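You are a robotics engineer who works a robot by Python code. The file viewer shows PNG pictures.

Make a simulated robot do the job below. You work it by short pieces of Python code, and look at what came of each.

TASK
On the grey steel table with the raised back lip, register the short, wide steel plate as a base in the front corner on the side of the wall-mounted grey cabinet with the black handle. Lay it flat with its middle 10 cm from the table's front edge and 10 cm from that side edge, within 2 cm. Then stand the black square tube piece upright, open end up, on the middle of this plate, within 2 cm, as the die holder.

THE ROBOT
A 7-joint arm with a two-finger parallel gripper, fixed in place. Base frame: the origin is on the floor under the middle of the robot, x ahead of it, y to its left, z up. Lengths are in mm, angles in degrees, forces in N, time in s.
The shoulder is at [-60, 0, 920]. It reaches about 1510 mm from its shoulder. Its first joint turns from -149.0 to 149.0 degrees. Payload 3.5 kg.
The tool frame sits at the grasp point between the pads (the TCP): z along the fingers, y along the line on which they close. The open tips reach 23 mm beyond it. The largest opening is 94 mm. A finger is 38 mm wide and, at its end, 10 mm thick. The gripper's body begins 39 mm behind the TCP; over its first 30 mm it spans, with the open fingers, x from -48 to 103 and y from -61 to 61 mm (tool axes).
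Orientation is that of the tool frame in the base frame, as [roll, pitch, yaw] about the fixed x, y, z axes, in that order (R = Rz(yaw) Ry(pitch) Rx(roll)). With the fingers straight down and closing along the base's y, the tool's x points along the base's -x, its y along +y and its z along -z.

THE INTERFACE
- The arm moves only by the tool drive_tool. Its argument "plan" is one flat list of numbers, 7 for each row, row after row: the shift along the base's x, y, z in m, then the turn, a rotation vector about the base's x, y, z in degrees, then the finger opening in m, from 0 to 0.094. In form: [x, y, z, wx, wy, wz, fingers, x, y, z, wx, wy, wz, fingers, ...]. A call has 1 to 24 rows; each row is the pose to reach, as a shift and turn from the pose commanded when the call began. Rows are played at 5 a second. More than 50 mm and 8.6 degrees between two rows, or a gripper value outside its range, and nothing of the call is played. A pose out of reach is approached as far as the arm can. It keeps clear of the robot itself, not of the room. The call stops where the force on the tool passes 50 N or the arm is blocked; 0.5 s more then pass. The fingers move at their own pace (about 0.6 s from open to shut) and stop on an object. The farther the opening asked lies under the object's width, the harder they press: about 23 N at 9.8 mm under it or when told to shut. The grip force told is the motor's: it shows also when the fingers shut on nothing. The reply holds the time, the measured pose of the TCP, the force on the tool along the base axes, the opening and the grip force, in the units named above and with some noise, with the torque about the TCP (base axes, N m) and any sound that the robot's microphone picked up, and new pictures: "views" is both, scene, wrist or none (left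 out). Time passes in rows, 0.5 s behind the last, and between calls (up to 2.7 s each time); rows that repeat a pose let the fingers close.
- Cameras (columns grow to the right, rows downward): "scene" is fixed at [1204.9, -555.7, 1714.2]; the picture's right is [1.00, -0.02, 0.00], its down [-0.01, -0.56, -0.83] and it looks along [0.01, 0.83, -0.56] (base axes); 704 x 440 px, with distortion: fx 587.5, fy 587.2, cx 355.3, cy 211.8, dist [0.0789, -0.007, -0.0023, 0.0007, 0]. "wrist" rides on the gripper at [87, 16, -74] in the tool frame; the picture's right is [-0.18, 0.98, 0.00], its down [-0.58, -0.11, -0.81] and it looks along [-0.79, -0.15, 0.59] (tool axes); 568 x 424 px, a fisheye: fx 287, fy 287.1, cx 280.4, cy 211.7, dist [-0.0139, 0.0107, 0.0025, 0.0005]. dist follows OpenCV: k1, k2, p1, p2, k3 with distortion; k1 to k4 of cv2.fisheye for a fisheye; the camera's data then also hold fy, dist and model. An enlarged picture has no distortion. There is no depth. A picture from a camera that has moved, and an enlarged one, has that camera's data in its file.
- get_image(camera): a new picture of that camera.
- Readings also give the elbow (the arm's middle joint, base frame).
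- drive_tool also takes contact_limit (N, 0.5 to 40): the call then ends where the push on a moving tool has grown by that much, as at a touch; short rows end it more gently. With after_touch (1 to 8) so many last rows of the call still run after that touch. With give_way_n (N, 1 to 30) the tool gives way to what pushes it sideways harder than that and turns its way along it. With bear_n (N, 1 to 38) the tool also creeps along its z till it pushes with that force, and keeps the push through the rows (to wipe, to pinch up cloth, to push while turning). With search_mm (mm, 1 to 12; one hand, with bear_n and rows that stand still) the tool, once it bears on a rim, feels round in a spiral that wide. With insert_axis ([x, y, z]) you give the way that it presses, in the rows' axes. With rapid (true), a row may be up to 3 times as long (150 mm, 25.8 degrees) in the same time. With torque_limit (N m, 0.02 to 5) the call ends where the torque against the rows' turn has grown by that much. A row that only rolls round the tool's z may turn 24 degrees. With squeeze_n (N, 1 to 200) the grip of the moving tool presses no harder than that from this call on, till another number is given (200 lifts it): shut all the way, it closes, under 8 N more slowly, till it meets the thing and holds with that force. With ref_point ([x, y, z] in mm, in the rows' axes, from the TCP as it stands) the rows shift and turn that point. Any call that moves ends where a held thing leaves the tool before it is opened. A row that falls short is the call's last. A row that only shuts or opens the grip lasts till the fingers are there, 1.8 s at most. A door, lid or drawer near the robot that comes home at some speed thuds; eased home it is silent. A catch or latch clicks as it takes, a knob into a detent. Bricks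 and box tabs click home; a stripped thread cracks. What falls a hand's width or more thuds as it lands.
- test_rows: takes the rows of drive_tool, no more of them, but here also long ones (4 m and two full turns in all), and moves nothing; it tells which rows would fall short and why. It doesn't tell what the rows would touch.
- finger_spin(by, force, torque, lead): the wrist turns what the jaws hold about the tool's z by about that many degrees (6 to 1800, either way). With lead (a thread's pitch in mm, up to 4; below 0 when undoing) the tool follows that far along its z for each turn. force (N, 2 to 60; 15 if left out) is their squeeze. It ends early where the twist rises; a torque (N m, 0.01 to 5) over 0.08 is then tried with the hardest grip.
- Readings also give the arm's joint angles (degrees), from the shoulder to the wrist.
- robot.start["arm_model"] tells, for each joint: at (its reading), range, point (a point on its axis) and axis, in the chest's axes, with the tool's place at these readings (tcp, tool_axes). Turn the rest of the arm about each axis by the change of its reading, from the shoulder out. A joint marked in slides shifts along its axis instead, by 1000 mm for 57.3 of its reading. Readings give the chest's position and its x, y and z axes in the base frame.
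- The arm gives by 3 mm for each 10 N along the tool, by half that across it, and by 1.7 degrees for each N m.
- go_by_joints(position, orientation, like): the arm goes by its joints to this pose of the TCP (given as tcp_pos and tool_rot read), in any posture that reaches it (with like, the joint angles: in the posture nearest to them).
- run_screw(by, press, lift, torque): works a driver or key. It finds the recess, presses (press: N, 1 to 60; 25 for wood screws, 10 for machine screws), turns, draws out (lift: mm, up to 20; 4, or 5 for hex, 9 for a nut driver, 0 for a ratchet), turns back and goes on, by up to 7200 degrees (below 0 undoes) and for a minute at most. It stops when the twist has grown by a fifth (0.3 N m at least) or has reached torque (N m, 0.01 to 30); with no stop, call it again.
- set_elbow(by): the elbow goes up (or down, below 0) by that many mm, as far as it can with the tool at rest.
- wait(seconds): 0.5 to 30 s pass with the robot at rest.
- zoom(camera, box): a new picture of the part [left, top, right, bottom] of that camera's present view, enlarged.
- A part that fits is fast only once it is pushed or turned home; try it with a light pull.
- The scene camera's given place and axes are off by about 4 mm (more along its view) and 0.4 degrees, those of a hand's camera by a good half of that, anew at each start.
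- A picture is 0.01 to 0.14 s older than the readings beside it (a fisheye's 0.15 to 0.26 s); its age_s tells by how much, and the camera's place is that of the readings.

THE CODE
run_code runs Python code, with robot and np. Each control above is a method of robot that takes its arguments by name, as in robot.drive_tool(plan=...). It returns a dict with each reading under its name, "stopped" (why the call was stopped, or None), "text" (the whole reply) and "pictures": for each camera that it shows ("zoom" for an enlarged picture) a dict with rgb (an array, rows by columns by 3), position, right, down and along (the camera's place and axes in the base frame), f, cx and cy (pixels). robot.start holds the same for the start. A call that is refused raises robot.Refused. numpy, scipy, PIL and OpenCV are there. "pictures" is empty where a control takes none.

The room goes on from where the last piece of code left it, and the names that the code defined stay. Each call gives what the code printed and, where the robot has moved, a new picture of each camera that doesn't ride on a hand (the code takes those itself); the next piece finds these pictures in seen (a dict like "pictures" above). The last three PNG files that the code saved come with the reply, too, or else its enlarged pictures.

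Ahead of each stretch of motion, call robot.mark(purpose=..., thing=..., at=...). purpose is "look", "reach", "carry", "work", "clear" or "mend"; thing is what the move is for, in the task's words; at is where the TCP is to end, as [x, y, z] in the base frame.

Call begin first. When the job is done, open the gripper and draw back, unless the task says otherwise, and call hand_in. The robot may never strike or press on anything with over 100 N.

Request:
begin()

```text
The code runs in /workdir/runs/start0.
clock: 0.0
tcp_pos: [813.4, 738.0, 1237.4]
tool_rot: [-179.9, 0.0, 180.0]
wrist_force: [0.6, -0.6, 0.0]
ft_torque: [-0.03, -0.04, 0.0]
opening: 94.1
grip_force: 0.0
joint angles: [-40.2, 113.3, 20.1, 20.1, 0.0, -113.2, 40.1]
elbow: [741.5, 677.8, 1371.8]
chest position: [-59.0, 1.0, 919.7]
chest axes: [[1.0, 0.0004, 0.0002], [-0.0004, 1.0, -0.0014], [-0.0002, 0.0014, 1.0]]
at 0 s; pictures: scene
```

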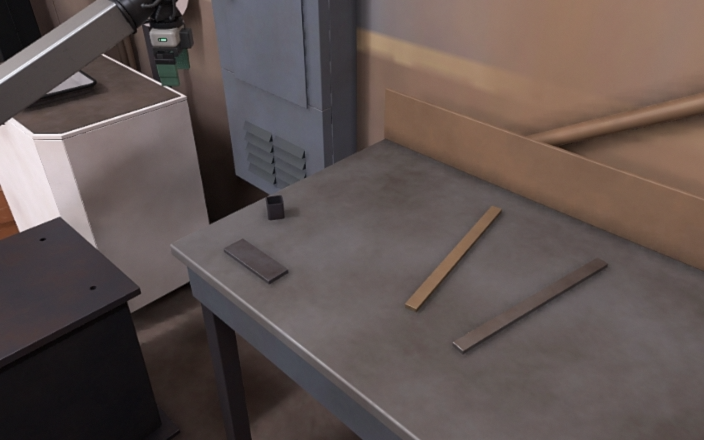

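```python
print(robot.start.keys())
print(robot.start['arm_model'])
from PIL import Image
r=robot.get_image(camera='wrist')
p=r['pictures']['wrist']; print({k:v for k,v in p.items() if k!='rgb'})
Image.fromarray(p['rgb']).resize((1136,848),Image.LANCZOS).save('w0.png')
W0=p
r=robot.get_image(camera='scene')
p=r['pictures']['scene']; print({k:v for k,v in p.items() if k!='rgb'})
S0=p
Image.fromarray(p['rgb']).resize((1408,880),Image.LANCZOS).save('s0.png')
r=robot.zoom(camera='scene',box=[160,180,336,290])
p=r['pictures']['zoom']; print({k:v for k,v in p.items() if k!='rgb'},p['rgb'].shape)
Z0=p
Image.fromarray(p['rgb']).save('z0.png')
```

```text
dict_keys(['stopped', 'text', 'clock', 'tcp_pos', 'tool_rot', 'wrist_force', 'ft_torque', 'opening', 'grip_force', 'joint angles', 'elbow', 'chest position', 'chest axes', 'pictures', 'arm_model'])
{'at': [-40.16, 113.27, 20.14, 20.14, 0.01, -113.25, 40.14], 'range': [[-147.0, 147.0], [38.0, 138.0], [0.0, 23.0], [0.0, 23.0], [-164.0, 164.0], [-115.0, 115.0], [-172.0, 172.0]], 'point': [[0.1, -1.1, -129.1], [0.1, -1.3, 0.9], [541.9, 455.4, 306.3], [802.8, 675.3, 453.3], [802.8, 675.3, 453.3], [873.0, 734.5, 492.9], [873.0, 734.6, 427.9]], 'axis': [[-0.0002, 0.0014, -1.0], [0.6449, -0.7643, -0.0012], [0.7022, 0.5919, 0.3957], [0.7022, 0.5919, 0.3957], [0.7022, 0.5919, 0.3957], [0.645, -0.7642, -0.0014], [0.0, 0.0018, -1.0]], 'slides': [False, False, True, True, False, False, False], 'tcp': [873.0, 734.8, 320.9], 'tool_axes': [[-1.0, -0.0004, 0.0], [-0.0004, 1.0, 0.0018], [0.0, 0.0018, -1.0]]}
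{'position': array([ 726.4,  754.5, 1309.1]), 'right': array([ 0.1835,  0.9831, -0.0015]), 'down': array([ 0.5827, -0.1076,  0.8055]), 'along': array([ 0.7916, -0.1487, -0.5926]), 'f': 287.0, 'cx': 280.4, 'cy': 211.7, 'fy': 287.1, 'dist': array([-0.0139,  0.0107,  0.0025,  0.0005]), 'model': 'fisheye', 'age_s': 0.215}
{'position': array([1204.9, -555.7, 1714.2]), 'right': array([ 0.9999, -0.0167,  0.    ]), 'down': array([-0.0094, -0.5613, -0.8276]), 'along': array([ 0.0139,  0.8274, -0.5614]), 'f': 587.5, 'cx': 355.3, 'cy': 211.8, 'fy': 587.2, 'dist': array([ 0.0789, -0.007 , -0.0023,  0.0007,  0.    ]), 'model': 'radial', 'age_s': 0.068}
{'position': array([1204.9, -555.7, 1714.2]), 'right': array([ 0.9999, -0.0167,  0.    ]), 'down': array([-0.0094, -0.5613, -0.8276]), 'along': array([ 0.0139,  0.8274, -0.5614]), 'f': 2359.4, 'cx': 779.9, 'cy': 127.5, 'age_s': 0.068} (442, 704, 3)
at 0 s; pictures: w0.png, s0.png, z0.png
```

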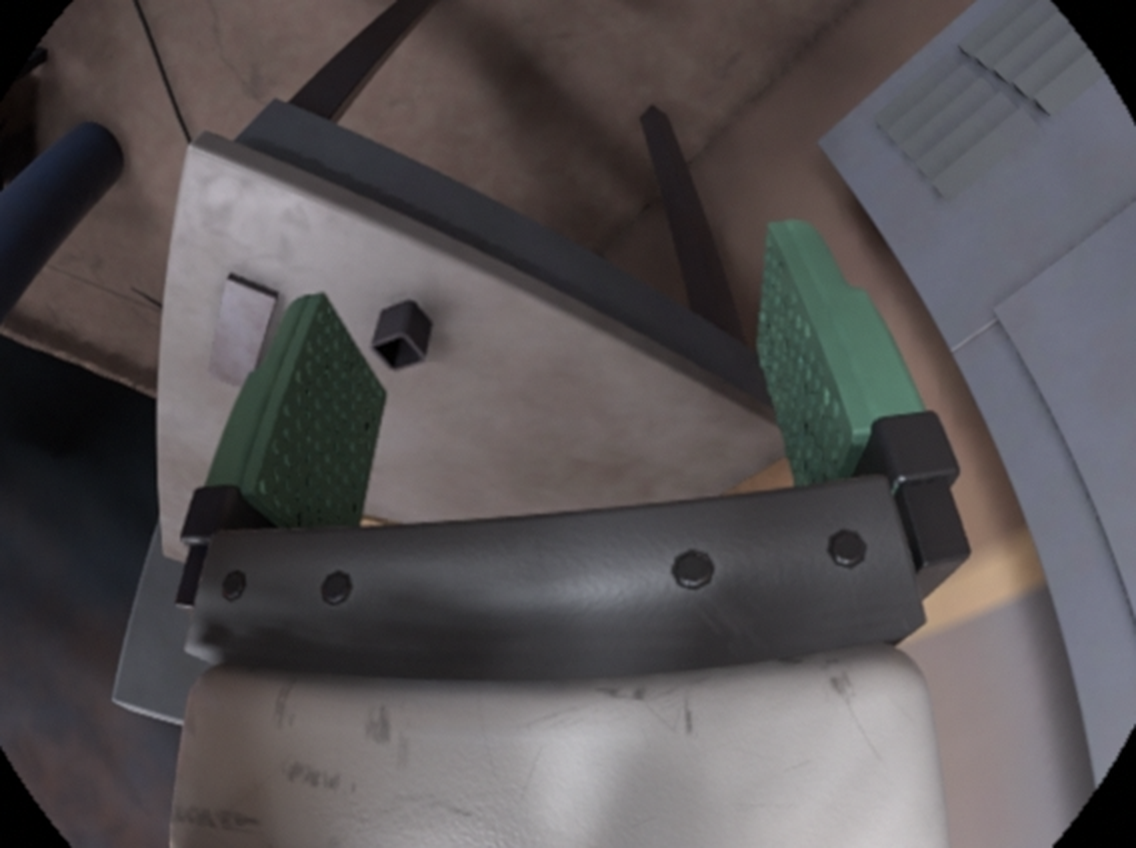

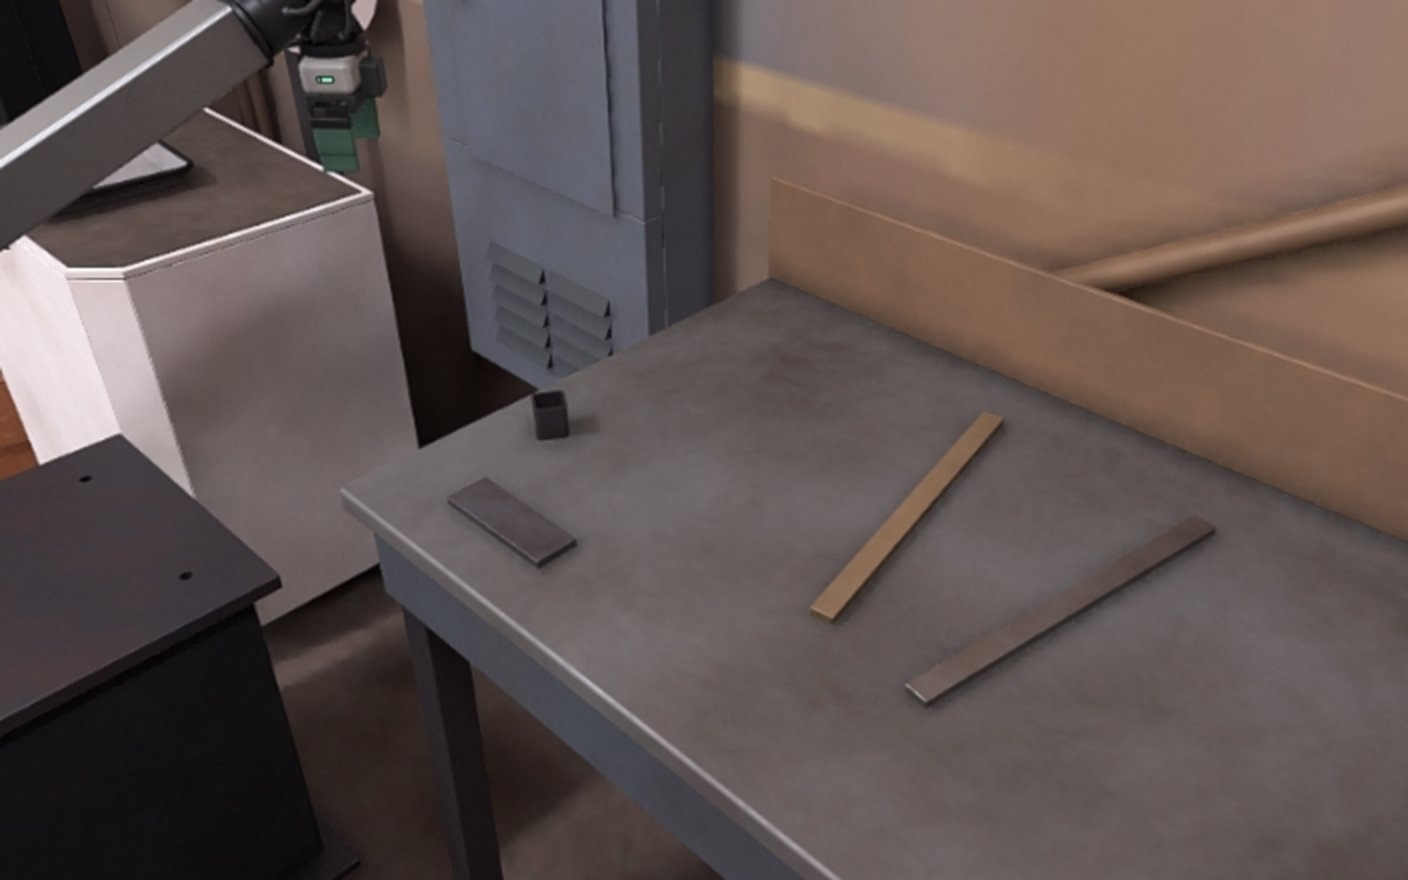

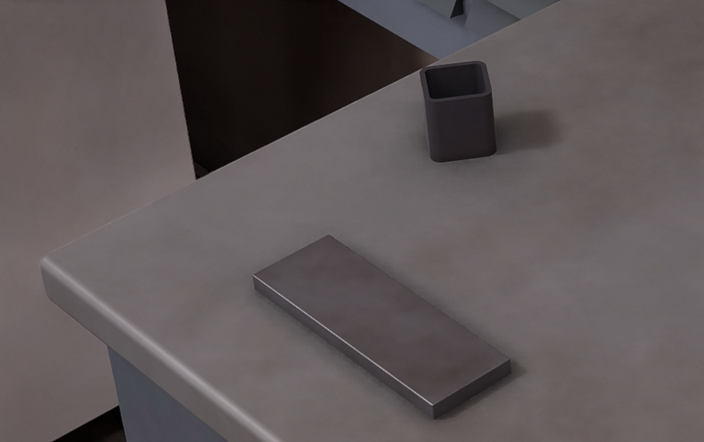

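```python
def zoom(cam,box,name,scale=1):
    r=robot.zoom(camera=cam,box=box); p=r['pictures']['zoom']
    im=Image.fromarray(p['rgb'])
    if scale!=1: im=im.resize((im.width*scale,im.height*scale),Image.LANCZOS)
    im.save(name); print(name,{k:v for k,v in p.items() if k!='rgb'},p['rgb'].shape)
    return p
WZ1=zoom('wrist',[70,50,240,200],'wz1.png',2)
Z1=zoom('scene',[210,222,314,287],'z1.png',2)
Z2=zoom('scene',[230,180,334,245],'z2.png',2)
```

```text
wz1.png {'position': array([ 726.4,  754.5, 1309.1]), 'right': array([ 0.1835,  0.9831, -0.0015]), 'down': array([ 0.5827, -0.1076,  0.8055]), 'along': array([ 0.7916, -0.1487, -0.5926]), 'f': 621.7, 'cx': 655.9, 'cy': 548.6, 'age_s': 0.215} (568, 568, 3)
z1.png {'position': array([1204.9, -555.7, 1714.2]), 'right': array([ 0.9999, -0.0167,  0.    ]), 'down': array([-0.0094, -0.5613, -0.8276]), 'along': array([ 0.0139,  0.8274, -0.5614]), 'f': 3993.3, 'cx': 984.0, 'cy': -69.7, 'age_s': 0.068} (442, 704, 3)
z2.png {'position': array([1204.9, -555.7, 1714.2]), 'right': array([ 0.9999, -0.0167,  0.    ]), 'down': array([-0.0094, -0.5613, -0.8276]), 'along': array([ 0.0139,  0.8274, -0.5614]), 'f': 3992.2, 'cx': 848.6, 'cy': 215.9, 'age_s': 0.068} (442, 704, 3)
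at 0 s; pictures: wz1.png, z1.png, z2.png
```

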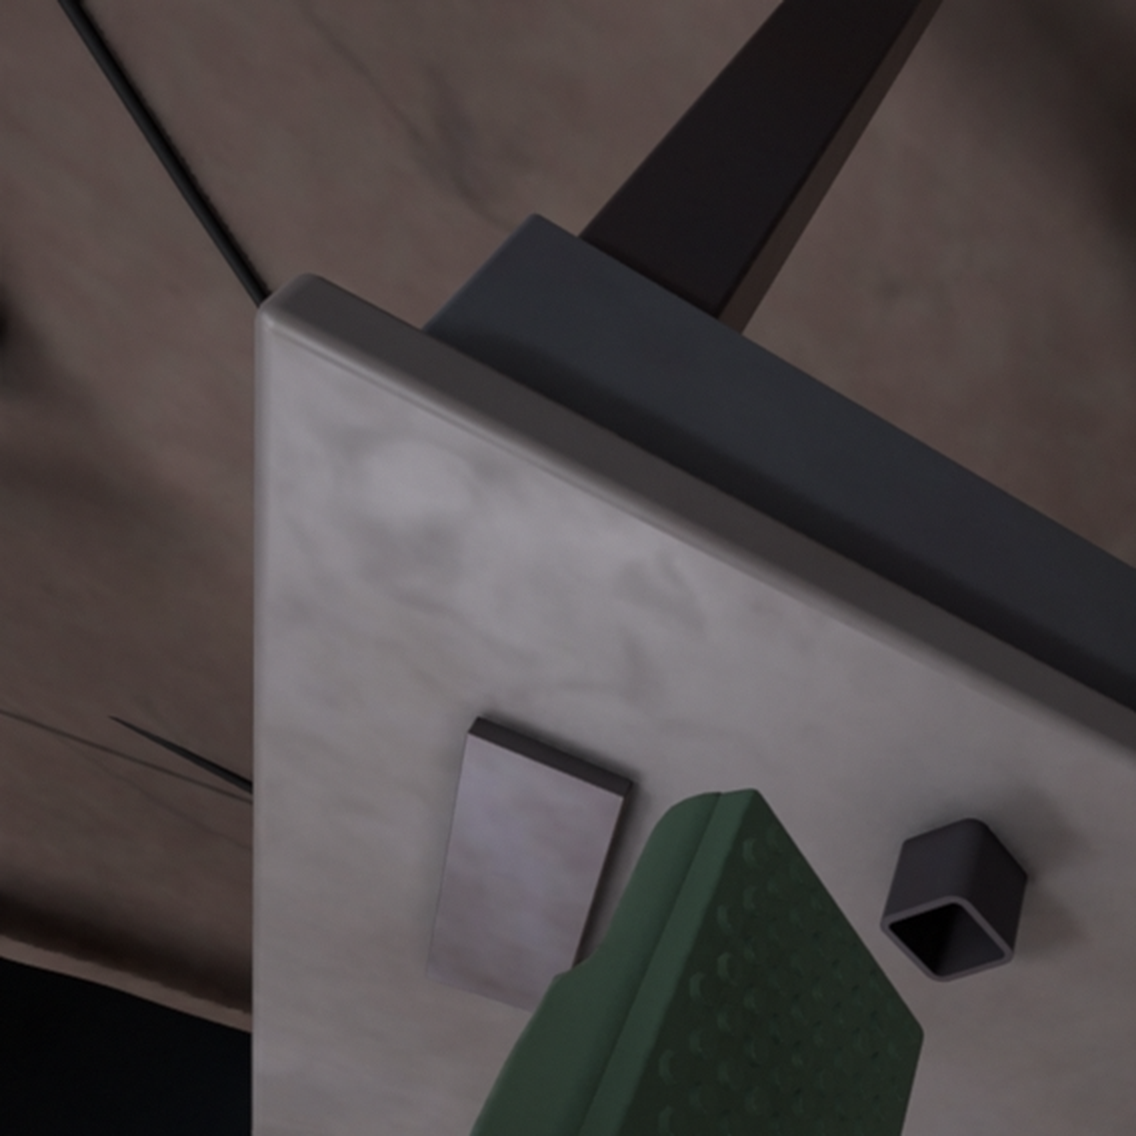

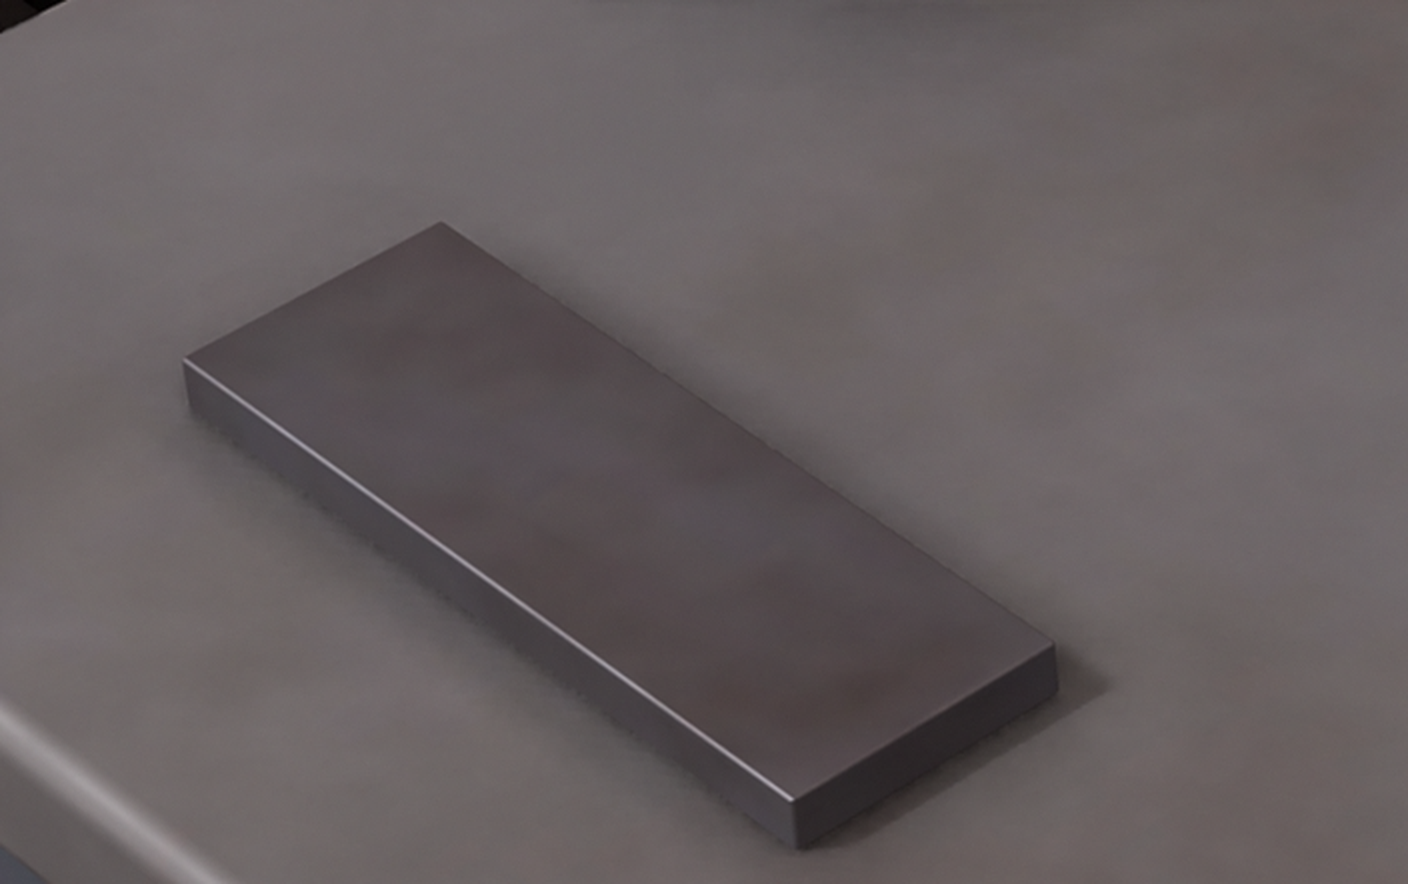

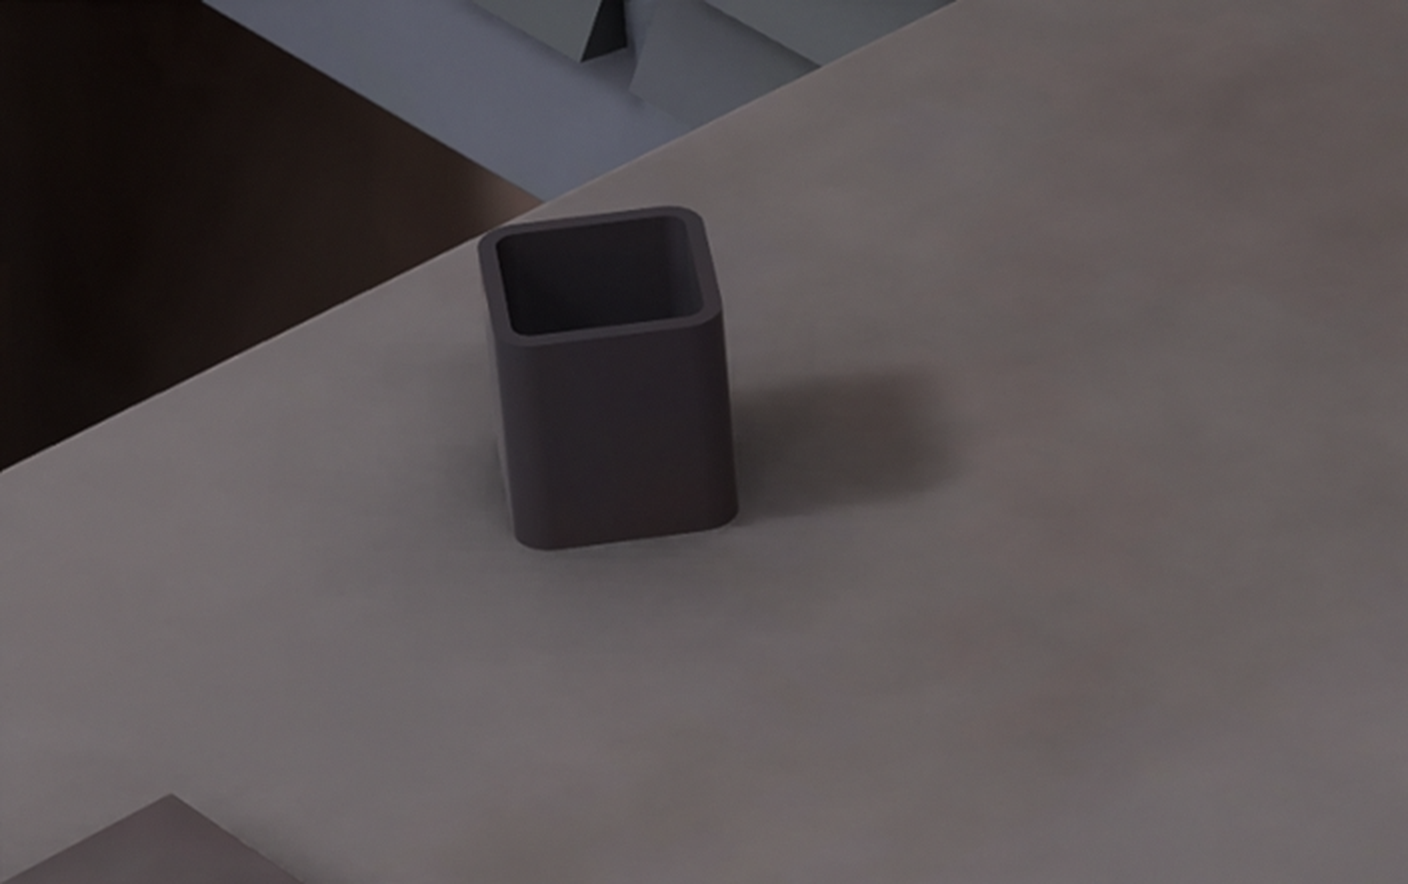

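```python
import cv2
from scipy.spatial.transform import Rotation as Rot
np.set_printoptions(precision=2,suppress=True)
def ray(p,u,v,s=1):
    u=(u+0.5)/s-0.5; v=(v+0.5)/s-0.5
    fy=p.get('fy',p['f'])
    K=np.array([[p['f'],0,p['cx']],[0,fy,p['cy']],[0,0,1.]])
    pt=np.array([[[u,v]]],float)
    m=p.get('model')
    if m=='fisheye': x,y=cv2.fisheye.undistortPoints(pt,K,np.array(p['dist'],float))[0,0]
    elif m=='radial': x,y=cv2.undistortPoints(pt,K,np.array(p['dist'],float))[0,0]
    else: x,y=(u-p['cx'])/p['f'],(v-p['cy'])/fy
    d=x*np.array(p['right'])+y*np.array(p['down'])+np.array(p['along'])
    return np.array(p['position'],float),d/np.linalg.norm(d)
def tri(*rs):
    A=np.zeros((3,3));b=np.zeros(3)
    for o,d in rs:
        M=np.eye(3)-np.outer(d,d);A+=M;b+=M@o
    X=np.linalg.solve(A,b)
    return X,[round(float(np.linalg.norm(np.cross(X-o,d))),2) for o,d in rs]
def onz(r,z):
    o,d=r; return o+d*(z-o[2])/d[2]
def proj(p,X,s=1):
    v=np.array(X,float)-np.array(p['position'])
    c=np.array([v@p['right'],v@p['down'],v@p['along']])
    fy=p.get('fy',p['f'])
    K=np.array([[p['f'],0,p['cx']],[0,fy,p['cy']],[0,0,1.]])
    m=p.get('model')
    if m=='fisheye': q=cv2.fisheye.projectPoints(c.reshape(1,1,3),np.zeros(3),np.zeros(3),K,np.array(p['dist'],float))[0].ravel()
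    elif m=='radial': q=cv2.projectPoints(c.reshape(1,1,3),np.zeros(3),np.zeros(3),K,np.array(p['dist'],float))[0].ravel()
    else: q=np.array([p['f']*c[0]/c[2]+p['cx'],fy*c[1]/c[2]+p['cy']])
    return (q+0.5)*s-0.5
print('A',tri(ray(Z1,184,359,2),ray(WZ1,469,732,2)))
print('B',tri(ray(Z1,441,221,2),ray(WZ1,625,797,2)))
print('D',tri(ray(Z1,793,801,2),ray(WZ1,425,977,2)))
print('Abot',tri(ray(Z1,190,409,2),ray(WZ1,477,717,2)))
print('tube top',tri(ray(Z2,600,276,2),ray(WZ1,948,939,2)))
print('corner',tri(ray(Z0,44,260),ray(WZ1,265,316,2)))
```

```text
A (array([941.53, 423.36, 958.  ]), [4.96, 4.96])
B (array([976.62, 457.91, 957.95]), [4.71, 4.71])
D (array([1047.14,  316.09,  959.33]), [4.65, 4.65])
Abot (array([941.66, 422.25, 949.18]), [4.83, 4.83])
tube top (array([1037.9 ,  559.55,  987.94]), [3.99, 3.99])
corner (array([821.68, 455.57, 945.57]), [6.01, 6.01])
at 0 s; pictures: none, as the robot has not moved
```

```python
zt=949
pl=np.array([onz(ray(Z1,*q,2),zt+9.5) for q in [(184,359),(441,221),(1055,643),(793,801)]])
print(pl,pl.mean(0),[np.linalg.norm(pl[i]-pl[(i+1)%4]) for i in range(4)])
d=(pl[3]+pl[2]-pl[0]-pl[1]);print('plate dir',np.degrees(np.arctan2(d[1],d[0])))
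pw=np.array([onz(ray(WZ1,*q,2),zt+9.5) for q in [(469,732),(625,797),(425,977)]]);print(pw,(pw[1]+pw[2])/2)
d=pw[2]-pw[0];print('plate dir',np.degrees(np.arctan2(d[1],d[0])))
def ang(a,b): return np.degrees(np.arctan2(b[1]-a[1],b[0]-a[0]))
# table edges scene
c=onz(ray(S0,342,489,2),zt); bk=onz(ray(S0,771,278,2),zt); fr=onz(ray(S0,832,878,2),zt)
print(c,bk,fr,ang(c,bk),ang(c,fr))
c=onz(ray(WZ1,260,312,2),zt); bk=onz(ray(WZ1,1135,760,2),zt); fr=onz(ray(WZ1,252,1130,2),zt)
print(c,bk,fr,ang(c,bk),ang(c,fr))
tb=np.array([onz(ray(Z2,*q,2),990) for q in [(475,229),(699,203),(725,320),(499,350)]])
print(tb,tb.mean(0),[np.linalg.norm(tb[i]-tb[(i+1)%4]) for i in range(4)],ang(tb[0],tb[1]),ang(tb[3],tb[2]),ang(tb[3],tb[0]))
zoom('scene',[130,0,400,170],'z3.png',2);
zoom('scene',[40,0,300,162],'z4.png',2);
```

```text
[[ 945.89  425.78  958.5 ]
 [ 980.52  460.79  958.5 ]
 [1085.63  355.2   958.5 ]
 [1050.76  320.45  958.5 ]] [1015.7   390.55  958.5 ] [np.float64(49.2428871511632), np.float64(148.9906529391511), np.float64(49.23091442086092), np.float64(148.63450474367986)]
plate dir -45.12708481447591
[[ 936.2   422.81  958.5 ]
 [ 971.22  457.6   958.5 ]
 [1042.64  314.86  958.5 ]] [1006.93  386.23  958.5 ]
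plate dir -45.40131691128736
[828.54 454.92 949.  ] [1314.87  939.39  949.  ] [1302.49  -23.47  949.  ] 44.889633967484485 -45.2672584012219
[814.14 455.8  949.  ] [995.95 639.23 949.  ] [1136.92  129.61  949.  ] 45.25446922430701 -45.30122768998113
[[1018.62  575.85  990.  ]
 [1055.52  583.35  990.  ]
 [1062.92  547.32  990.  ]
 [1026.6   538.97  990.  ]] [1040.92  561.37  990.  ] [np.float64(37.6490729151736), np.float64(36.78570592795947), np.float64(37.26761695421068), np.float64(37.72998179285962)] 11.495299769442907 12.942868777521372 102.20433718559677
z3.png {'position': array([1204.9, -555.7, 1714.2]), 'right': array([ 1.  , -0.02,  0.  ]), 'down': array([-0.01, -0.56, -0.83]), 'along': array([ 0.01,  0.83, -0.56]), 'f': 1544.3, 'cx': 586.1, 'cy': 549.8, 'age_s': 0.068} (442, 704, 3)
z4.png {'position': array([1204.9, -555.7, 1714.2]), 'right': array([ 1.  , -0.02,  0.  ]), 'down': array([-0.01, -0.56, -0.83]), 'along': array([ 0.01,  0.83, -0.56]), 'f': 1613.3, 'cx': 851.1, 'cy': 574.4, 'age_s': 0.068} (442, 704, 3)
at 0 s; pictures: z3.png, z4.png
```

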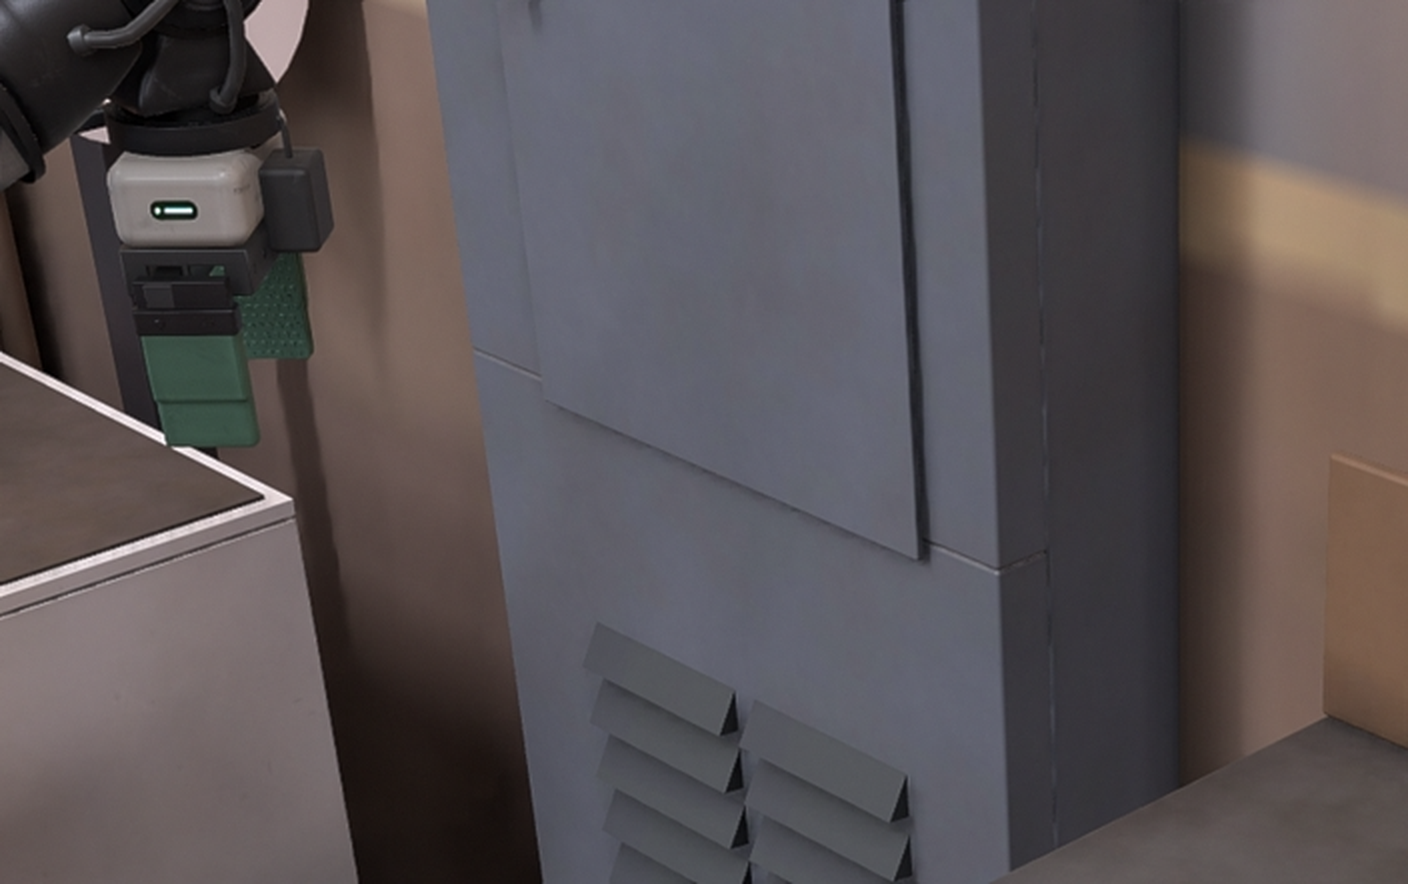

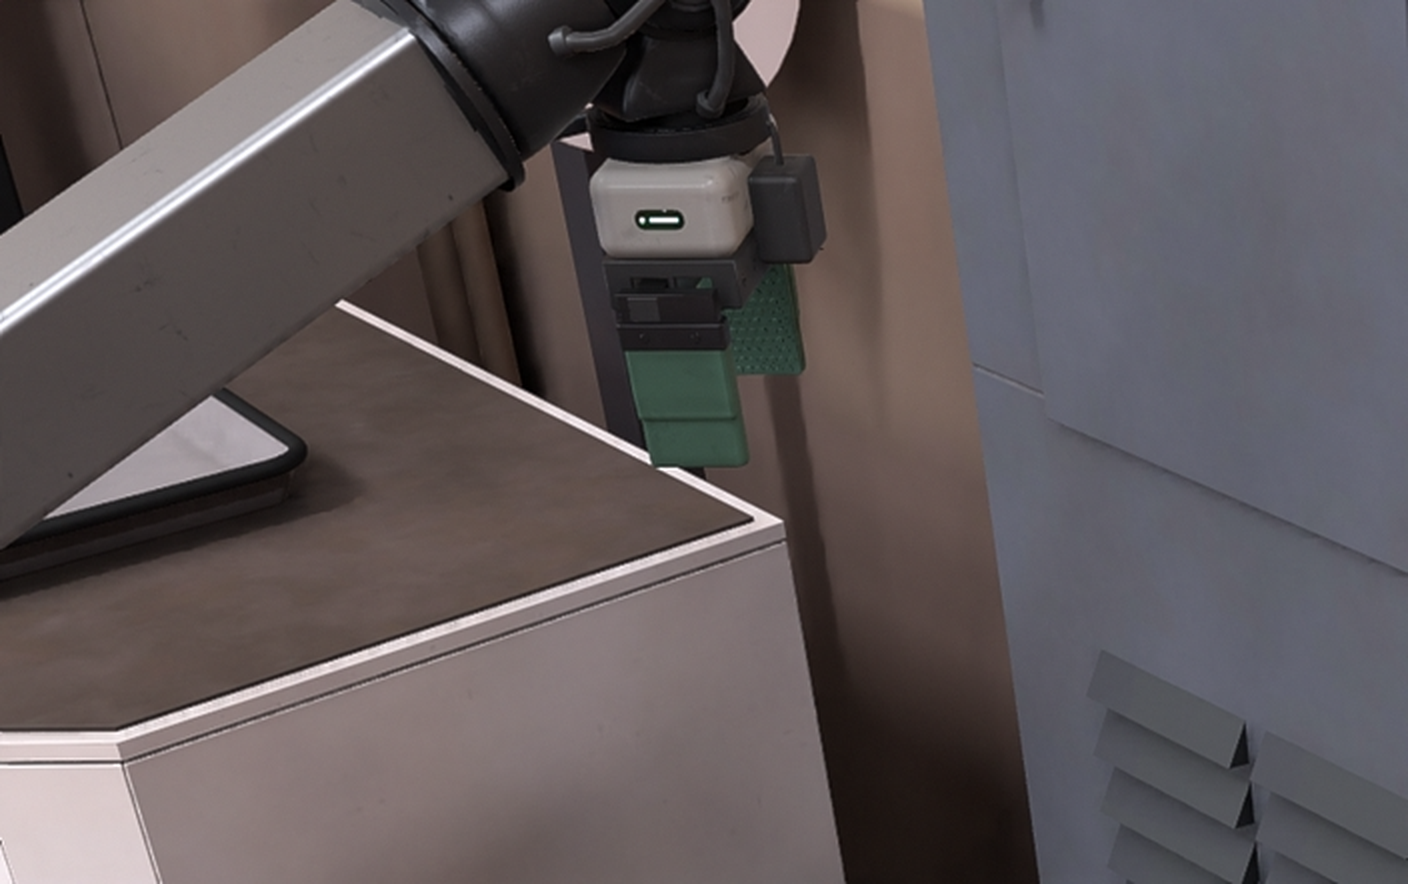

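```python
for i in range(5):
    r=robot.get_image(camera='wrist'); print(r.keys() if i==0 else '', r['text'][:200], r['pictures']['wrist']['position'])
zoom('wrist',[390,0,568,260],'wz2.png',2);
zoom('wrist',[20,200,160,400],'wz3.png',2);
print(onz(ray(W0,163,555,2),949))
```

```text
dict_keys(['stopped', 'text', 'taken', 'pictures']) taken [ 726.4  754.5 1309.1]
 taken [ 726.4  754.5 1309.1]
 taken [ 726.4  754.5 1309.1]
 taken [ 726.4  754.5 1309.1]
 taken [ 726.4  754.5 1309.1]
wz2.png {'position': array([ 726.4,  754.5, 1309.1]), 'right': array([ 0.18,  0.98, -0.  ]), 'down': array([ 0.58, -0.11,  0.81]), 'along': array([ 0.79, -0.15, -0.59]), 'f': 235.5, 'cx': 62.7, 'cy': 504.9, 'age_s': 0.215} (568, 568, 3)
wz3.png {'position': array([ 726.4,  754.5, 1309.1]), 'right': array([ 0.18,  0.98, -0.  ]), 'down': array([ 0.58, -0.11,  0.81]), 'along': array([ 0.79, -0.15, -0.59]), 'f': 454.8, 'cx': 760.3, 'cy': 26.0, 'age_s': 0.215} (568, 568, 3)
[1515.47 -253.72  949.  ]
at 0 s; pictures: wz2.png, wz3.png
```

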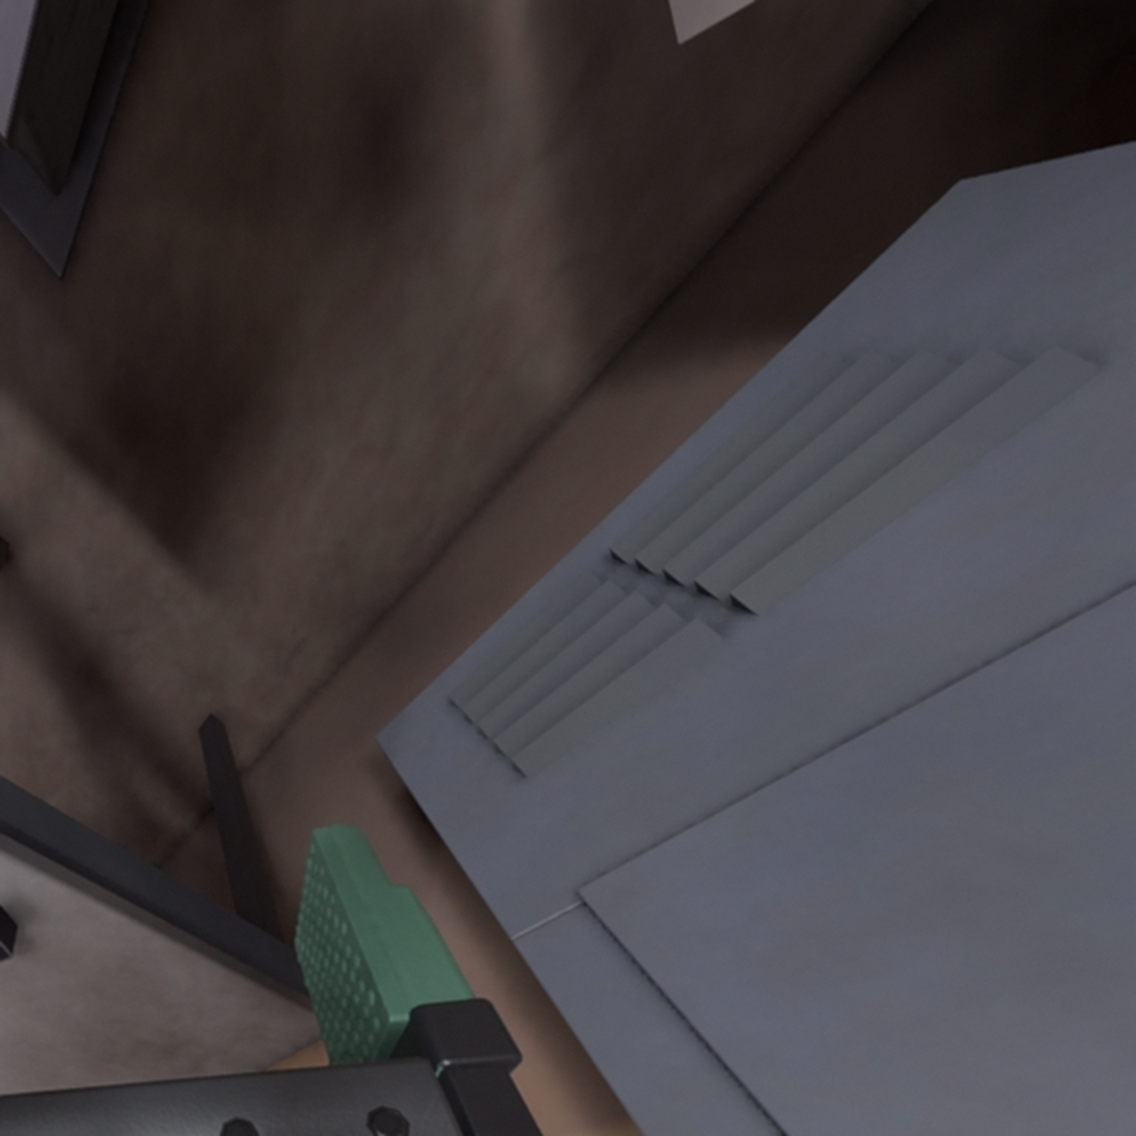

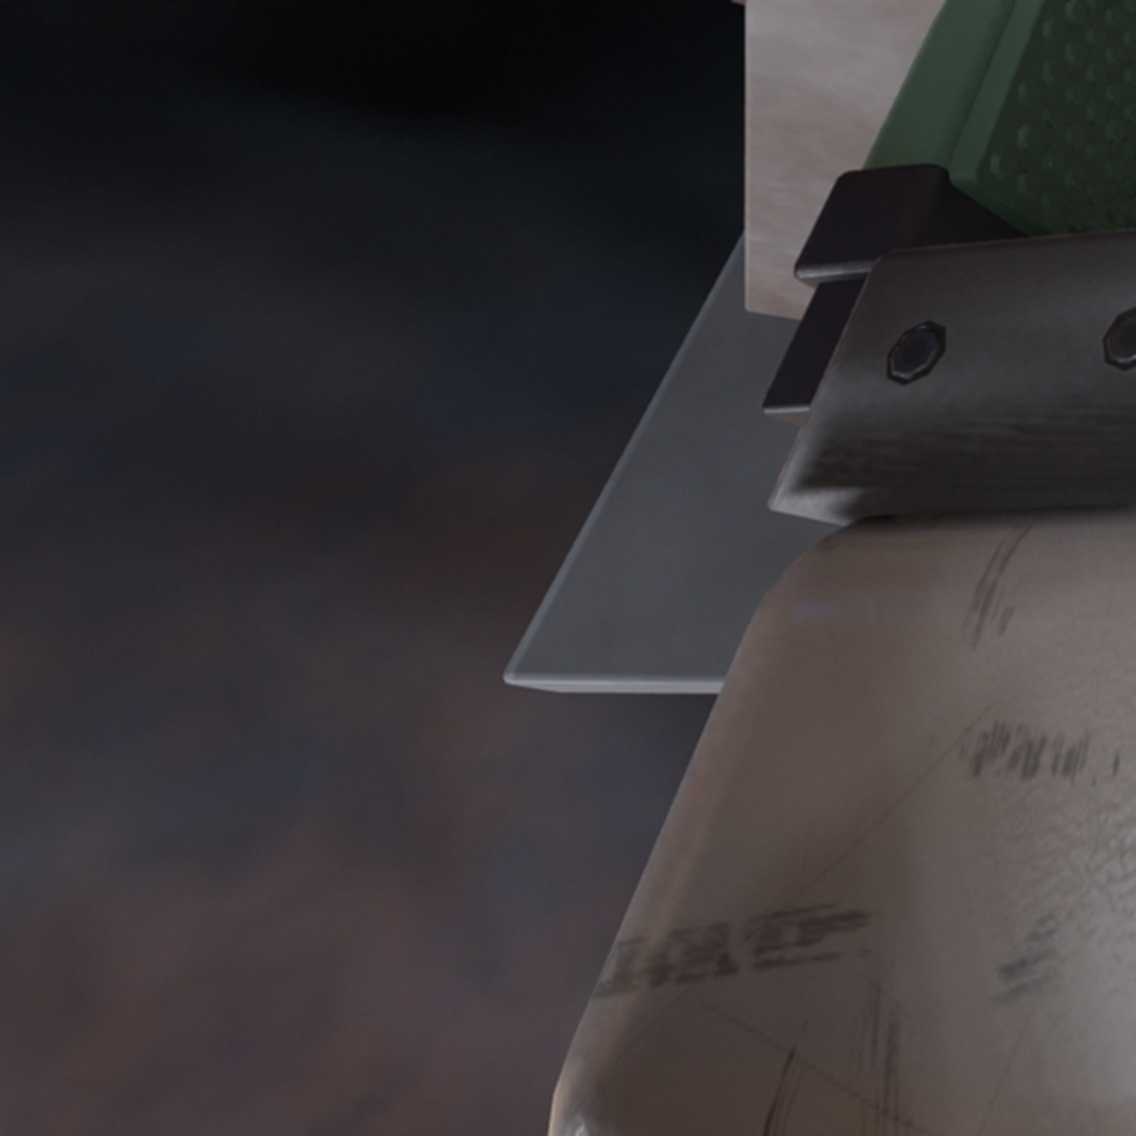

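```python
cmd={'p':np.array(robot.start['tcp_pos'],float),'yaw':0.0,'g':94.0}
def mkrows(P,Y,G):
    rows=[]
    for p,y,g in zip(P,Y,G):
        rows+=list((np.array(p)-cmd['p'])/1000)+[0,0,y-cmd['yaw'],min(0.094,max(0,g/1000))]
    return [float(x) for x in rows]
def ease(n):
    t=np.arange(1,n+1)/n; return t*t*(3-2*t)
def show(r):
    print({k:r[k] for k in r if k not in('pictures','text','chest position','chest axes')})
def play(P,Y,G,**kw):
    r=robot.drive_tool(plan=mkrows(P,Y,G),**kw)
    if r['stopped'] is None:
        cmd.update(p=np.array(P[-1],float),yaw=float(Y[-1]),g=float(G[-1]))
    else:
        print('STOPPED',r['text']); cmd.update(p=np.array(r['tcp_pos'],float),yaw=float(Y[-1]),g=float(G[-1]))
    show(r); return r
def line(p,yaw=None,g=None,n=10):
    yaw=cmd['yaw'] if yaw is None else yaw; g=cmd['g'] if g is None else g
    s=ease(n)
    return [cmd['p']+(np.array(p,float)-cmd['p'])*k for k in s],[cmd['yaw']+(yaw-cmd['yaw'])*k for k in s],[g]*n
L=line([1009,388,1035],-45.3,76,16)
print(robot.test_rows(plan=mkrows(*L))['text'])
robot.mark(purpose='reach',thing='short, wide steel plate',at=[1009,388,974])
r=play(*L,views='wrist'); R1=r
W1=robot.get_image(camera='wrist')['pictures']['wrist']
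print({k:v for k,v in W1.items() if k!='rgb'})
Image.fromarray(W1['rgb']).resize((1136,848),Image.LANCZOS).save('w1.png')
```

```text
every row is in reach
{'stopped': None, 'clock': 4.5, 'tcp_pos': [1007.6, 387.3, 1036.0], 'tool_rot': [180.0, -0.1, 135.1], 'wrist_force': [0.0, 0.7, -0.7], 'ft_torque': [0.03, 0.01, -0.01], 'opening': 75.9, 'grip_force': 0.0, 'joint angles': [-19.9, 104.3, 18.1, 18.1, 0.2, -104.3, 64.9], 'elbow': [916.5, 356.1, 1185.5], "joints allow a turn about the tool's z of": [100.0, -230.0]}
{'position': array([ 958.2,  460.1, 1109.2]), 'right': array([0.82, 0.57, 0.  ]), 'down': array([ 0.34, -0.49,  0.8 ]), 'along': array([ 0.46, -0.66, -0.59]), 'f': 287.0, 'cx': 280.4, 'cy': 211.7, 'fy': 287.1, 'dist': array([-0.01,  0.01,  0.  ,  0.  ]), 'model': 'fisheye', 'age_s': 0.225}
at 4 s; pictures: scene, w1.png
```

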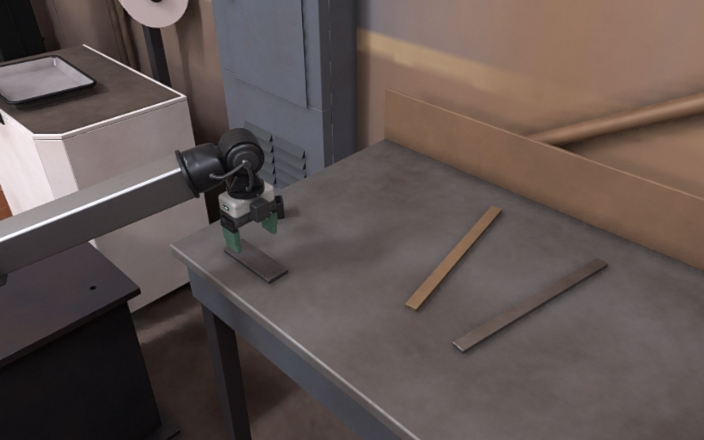

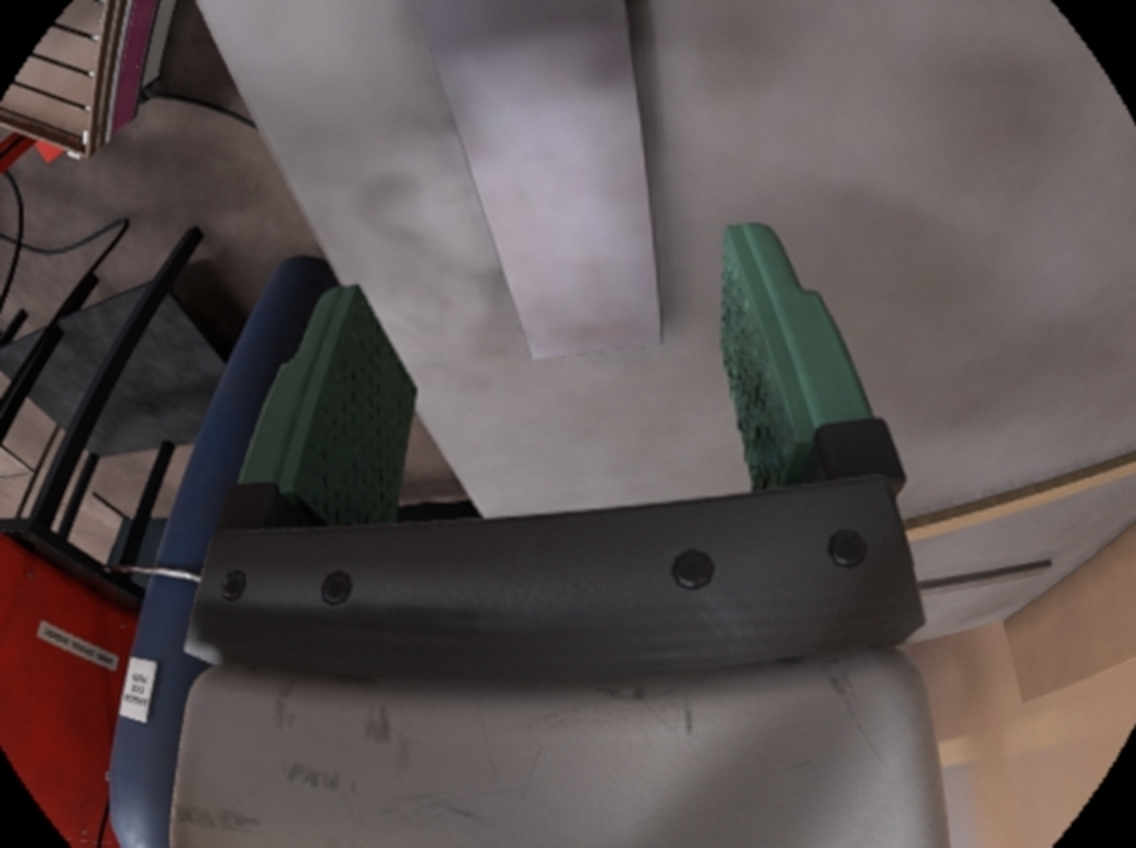

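```python
WZ2=zoom('wrist',[180,0,380,200],'wz2.png',2)
Z3=zoom('scene',[200,212,320,287],'z3.png',2)
print('D',tri(ray(W1,533,360,2),ray(WZ1,425,977,2)),tri(ray(W1,533,360,2),ray(Z1,793,801,2)))
print('C',tri(ray(W1,661,344,2),ray(Z1,1055,643,2)))
for z in (955,958.5,962):
    a=onz(ray(W1,533,360,2),z);b=onz(ray(W1,661,344,2),z);print(a,b,np.linalg.norm(a-b))
```

```text
wz2.png {'position': array([ 958.2,  460.1, 1109.2]), 'right': array([0.82, 0.57, 0.  ]), 'down': array([ 0.34, -0.49,  0.8 ]), 'along': array([ 0.46, -0.66, -0.59]), 'f': 613.7, 'cx': 285.1, 'cy': 592.9, 'age_s': 0.225} (568, 568, 3)
z3.png {'position': array([1204.9, -555.7, 1714.2]), 'right': array([ 1.  , -0.02,  0.  ]), 'down': array([-0.01, -0.56, -0.83]), 'along': array([ 0.01,  0.83, -0.56]), 'f': 3457.4, 'cx': 910.3, 'cy': -1.1, 'age_s': 0.044} (442, 704, 3)
D (array([1037.17,  324.67,  965.15]), [1.37, 1.37]) (array([1046.67,  319.36,  957.32]), [4.37, 4.37])
C (array([1082.27,  354.2 ,  956.54]), [3.94, 3.94])
[1043.45  316.56  955.  ] [1079.06  352.5   955.  ] 50.595406896956725
[1041.51  319.81  958.5 ] [1076.31  354.94  958.5 ] 49.447002719658585
[1039.58  323.07  962.  ] [1073.57  357.38  962.  ] 48.29859854236073
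at 4 s; pictures: wz2.png, z3.png
```

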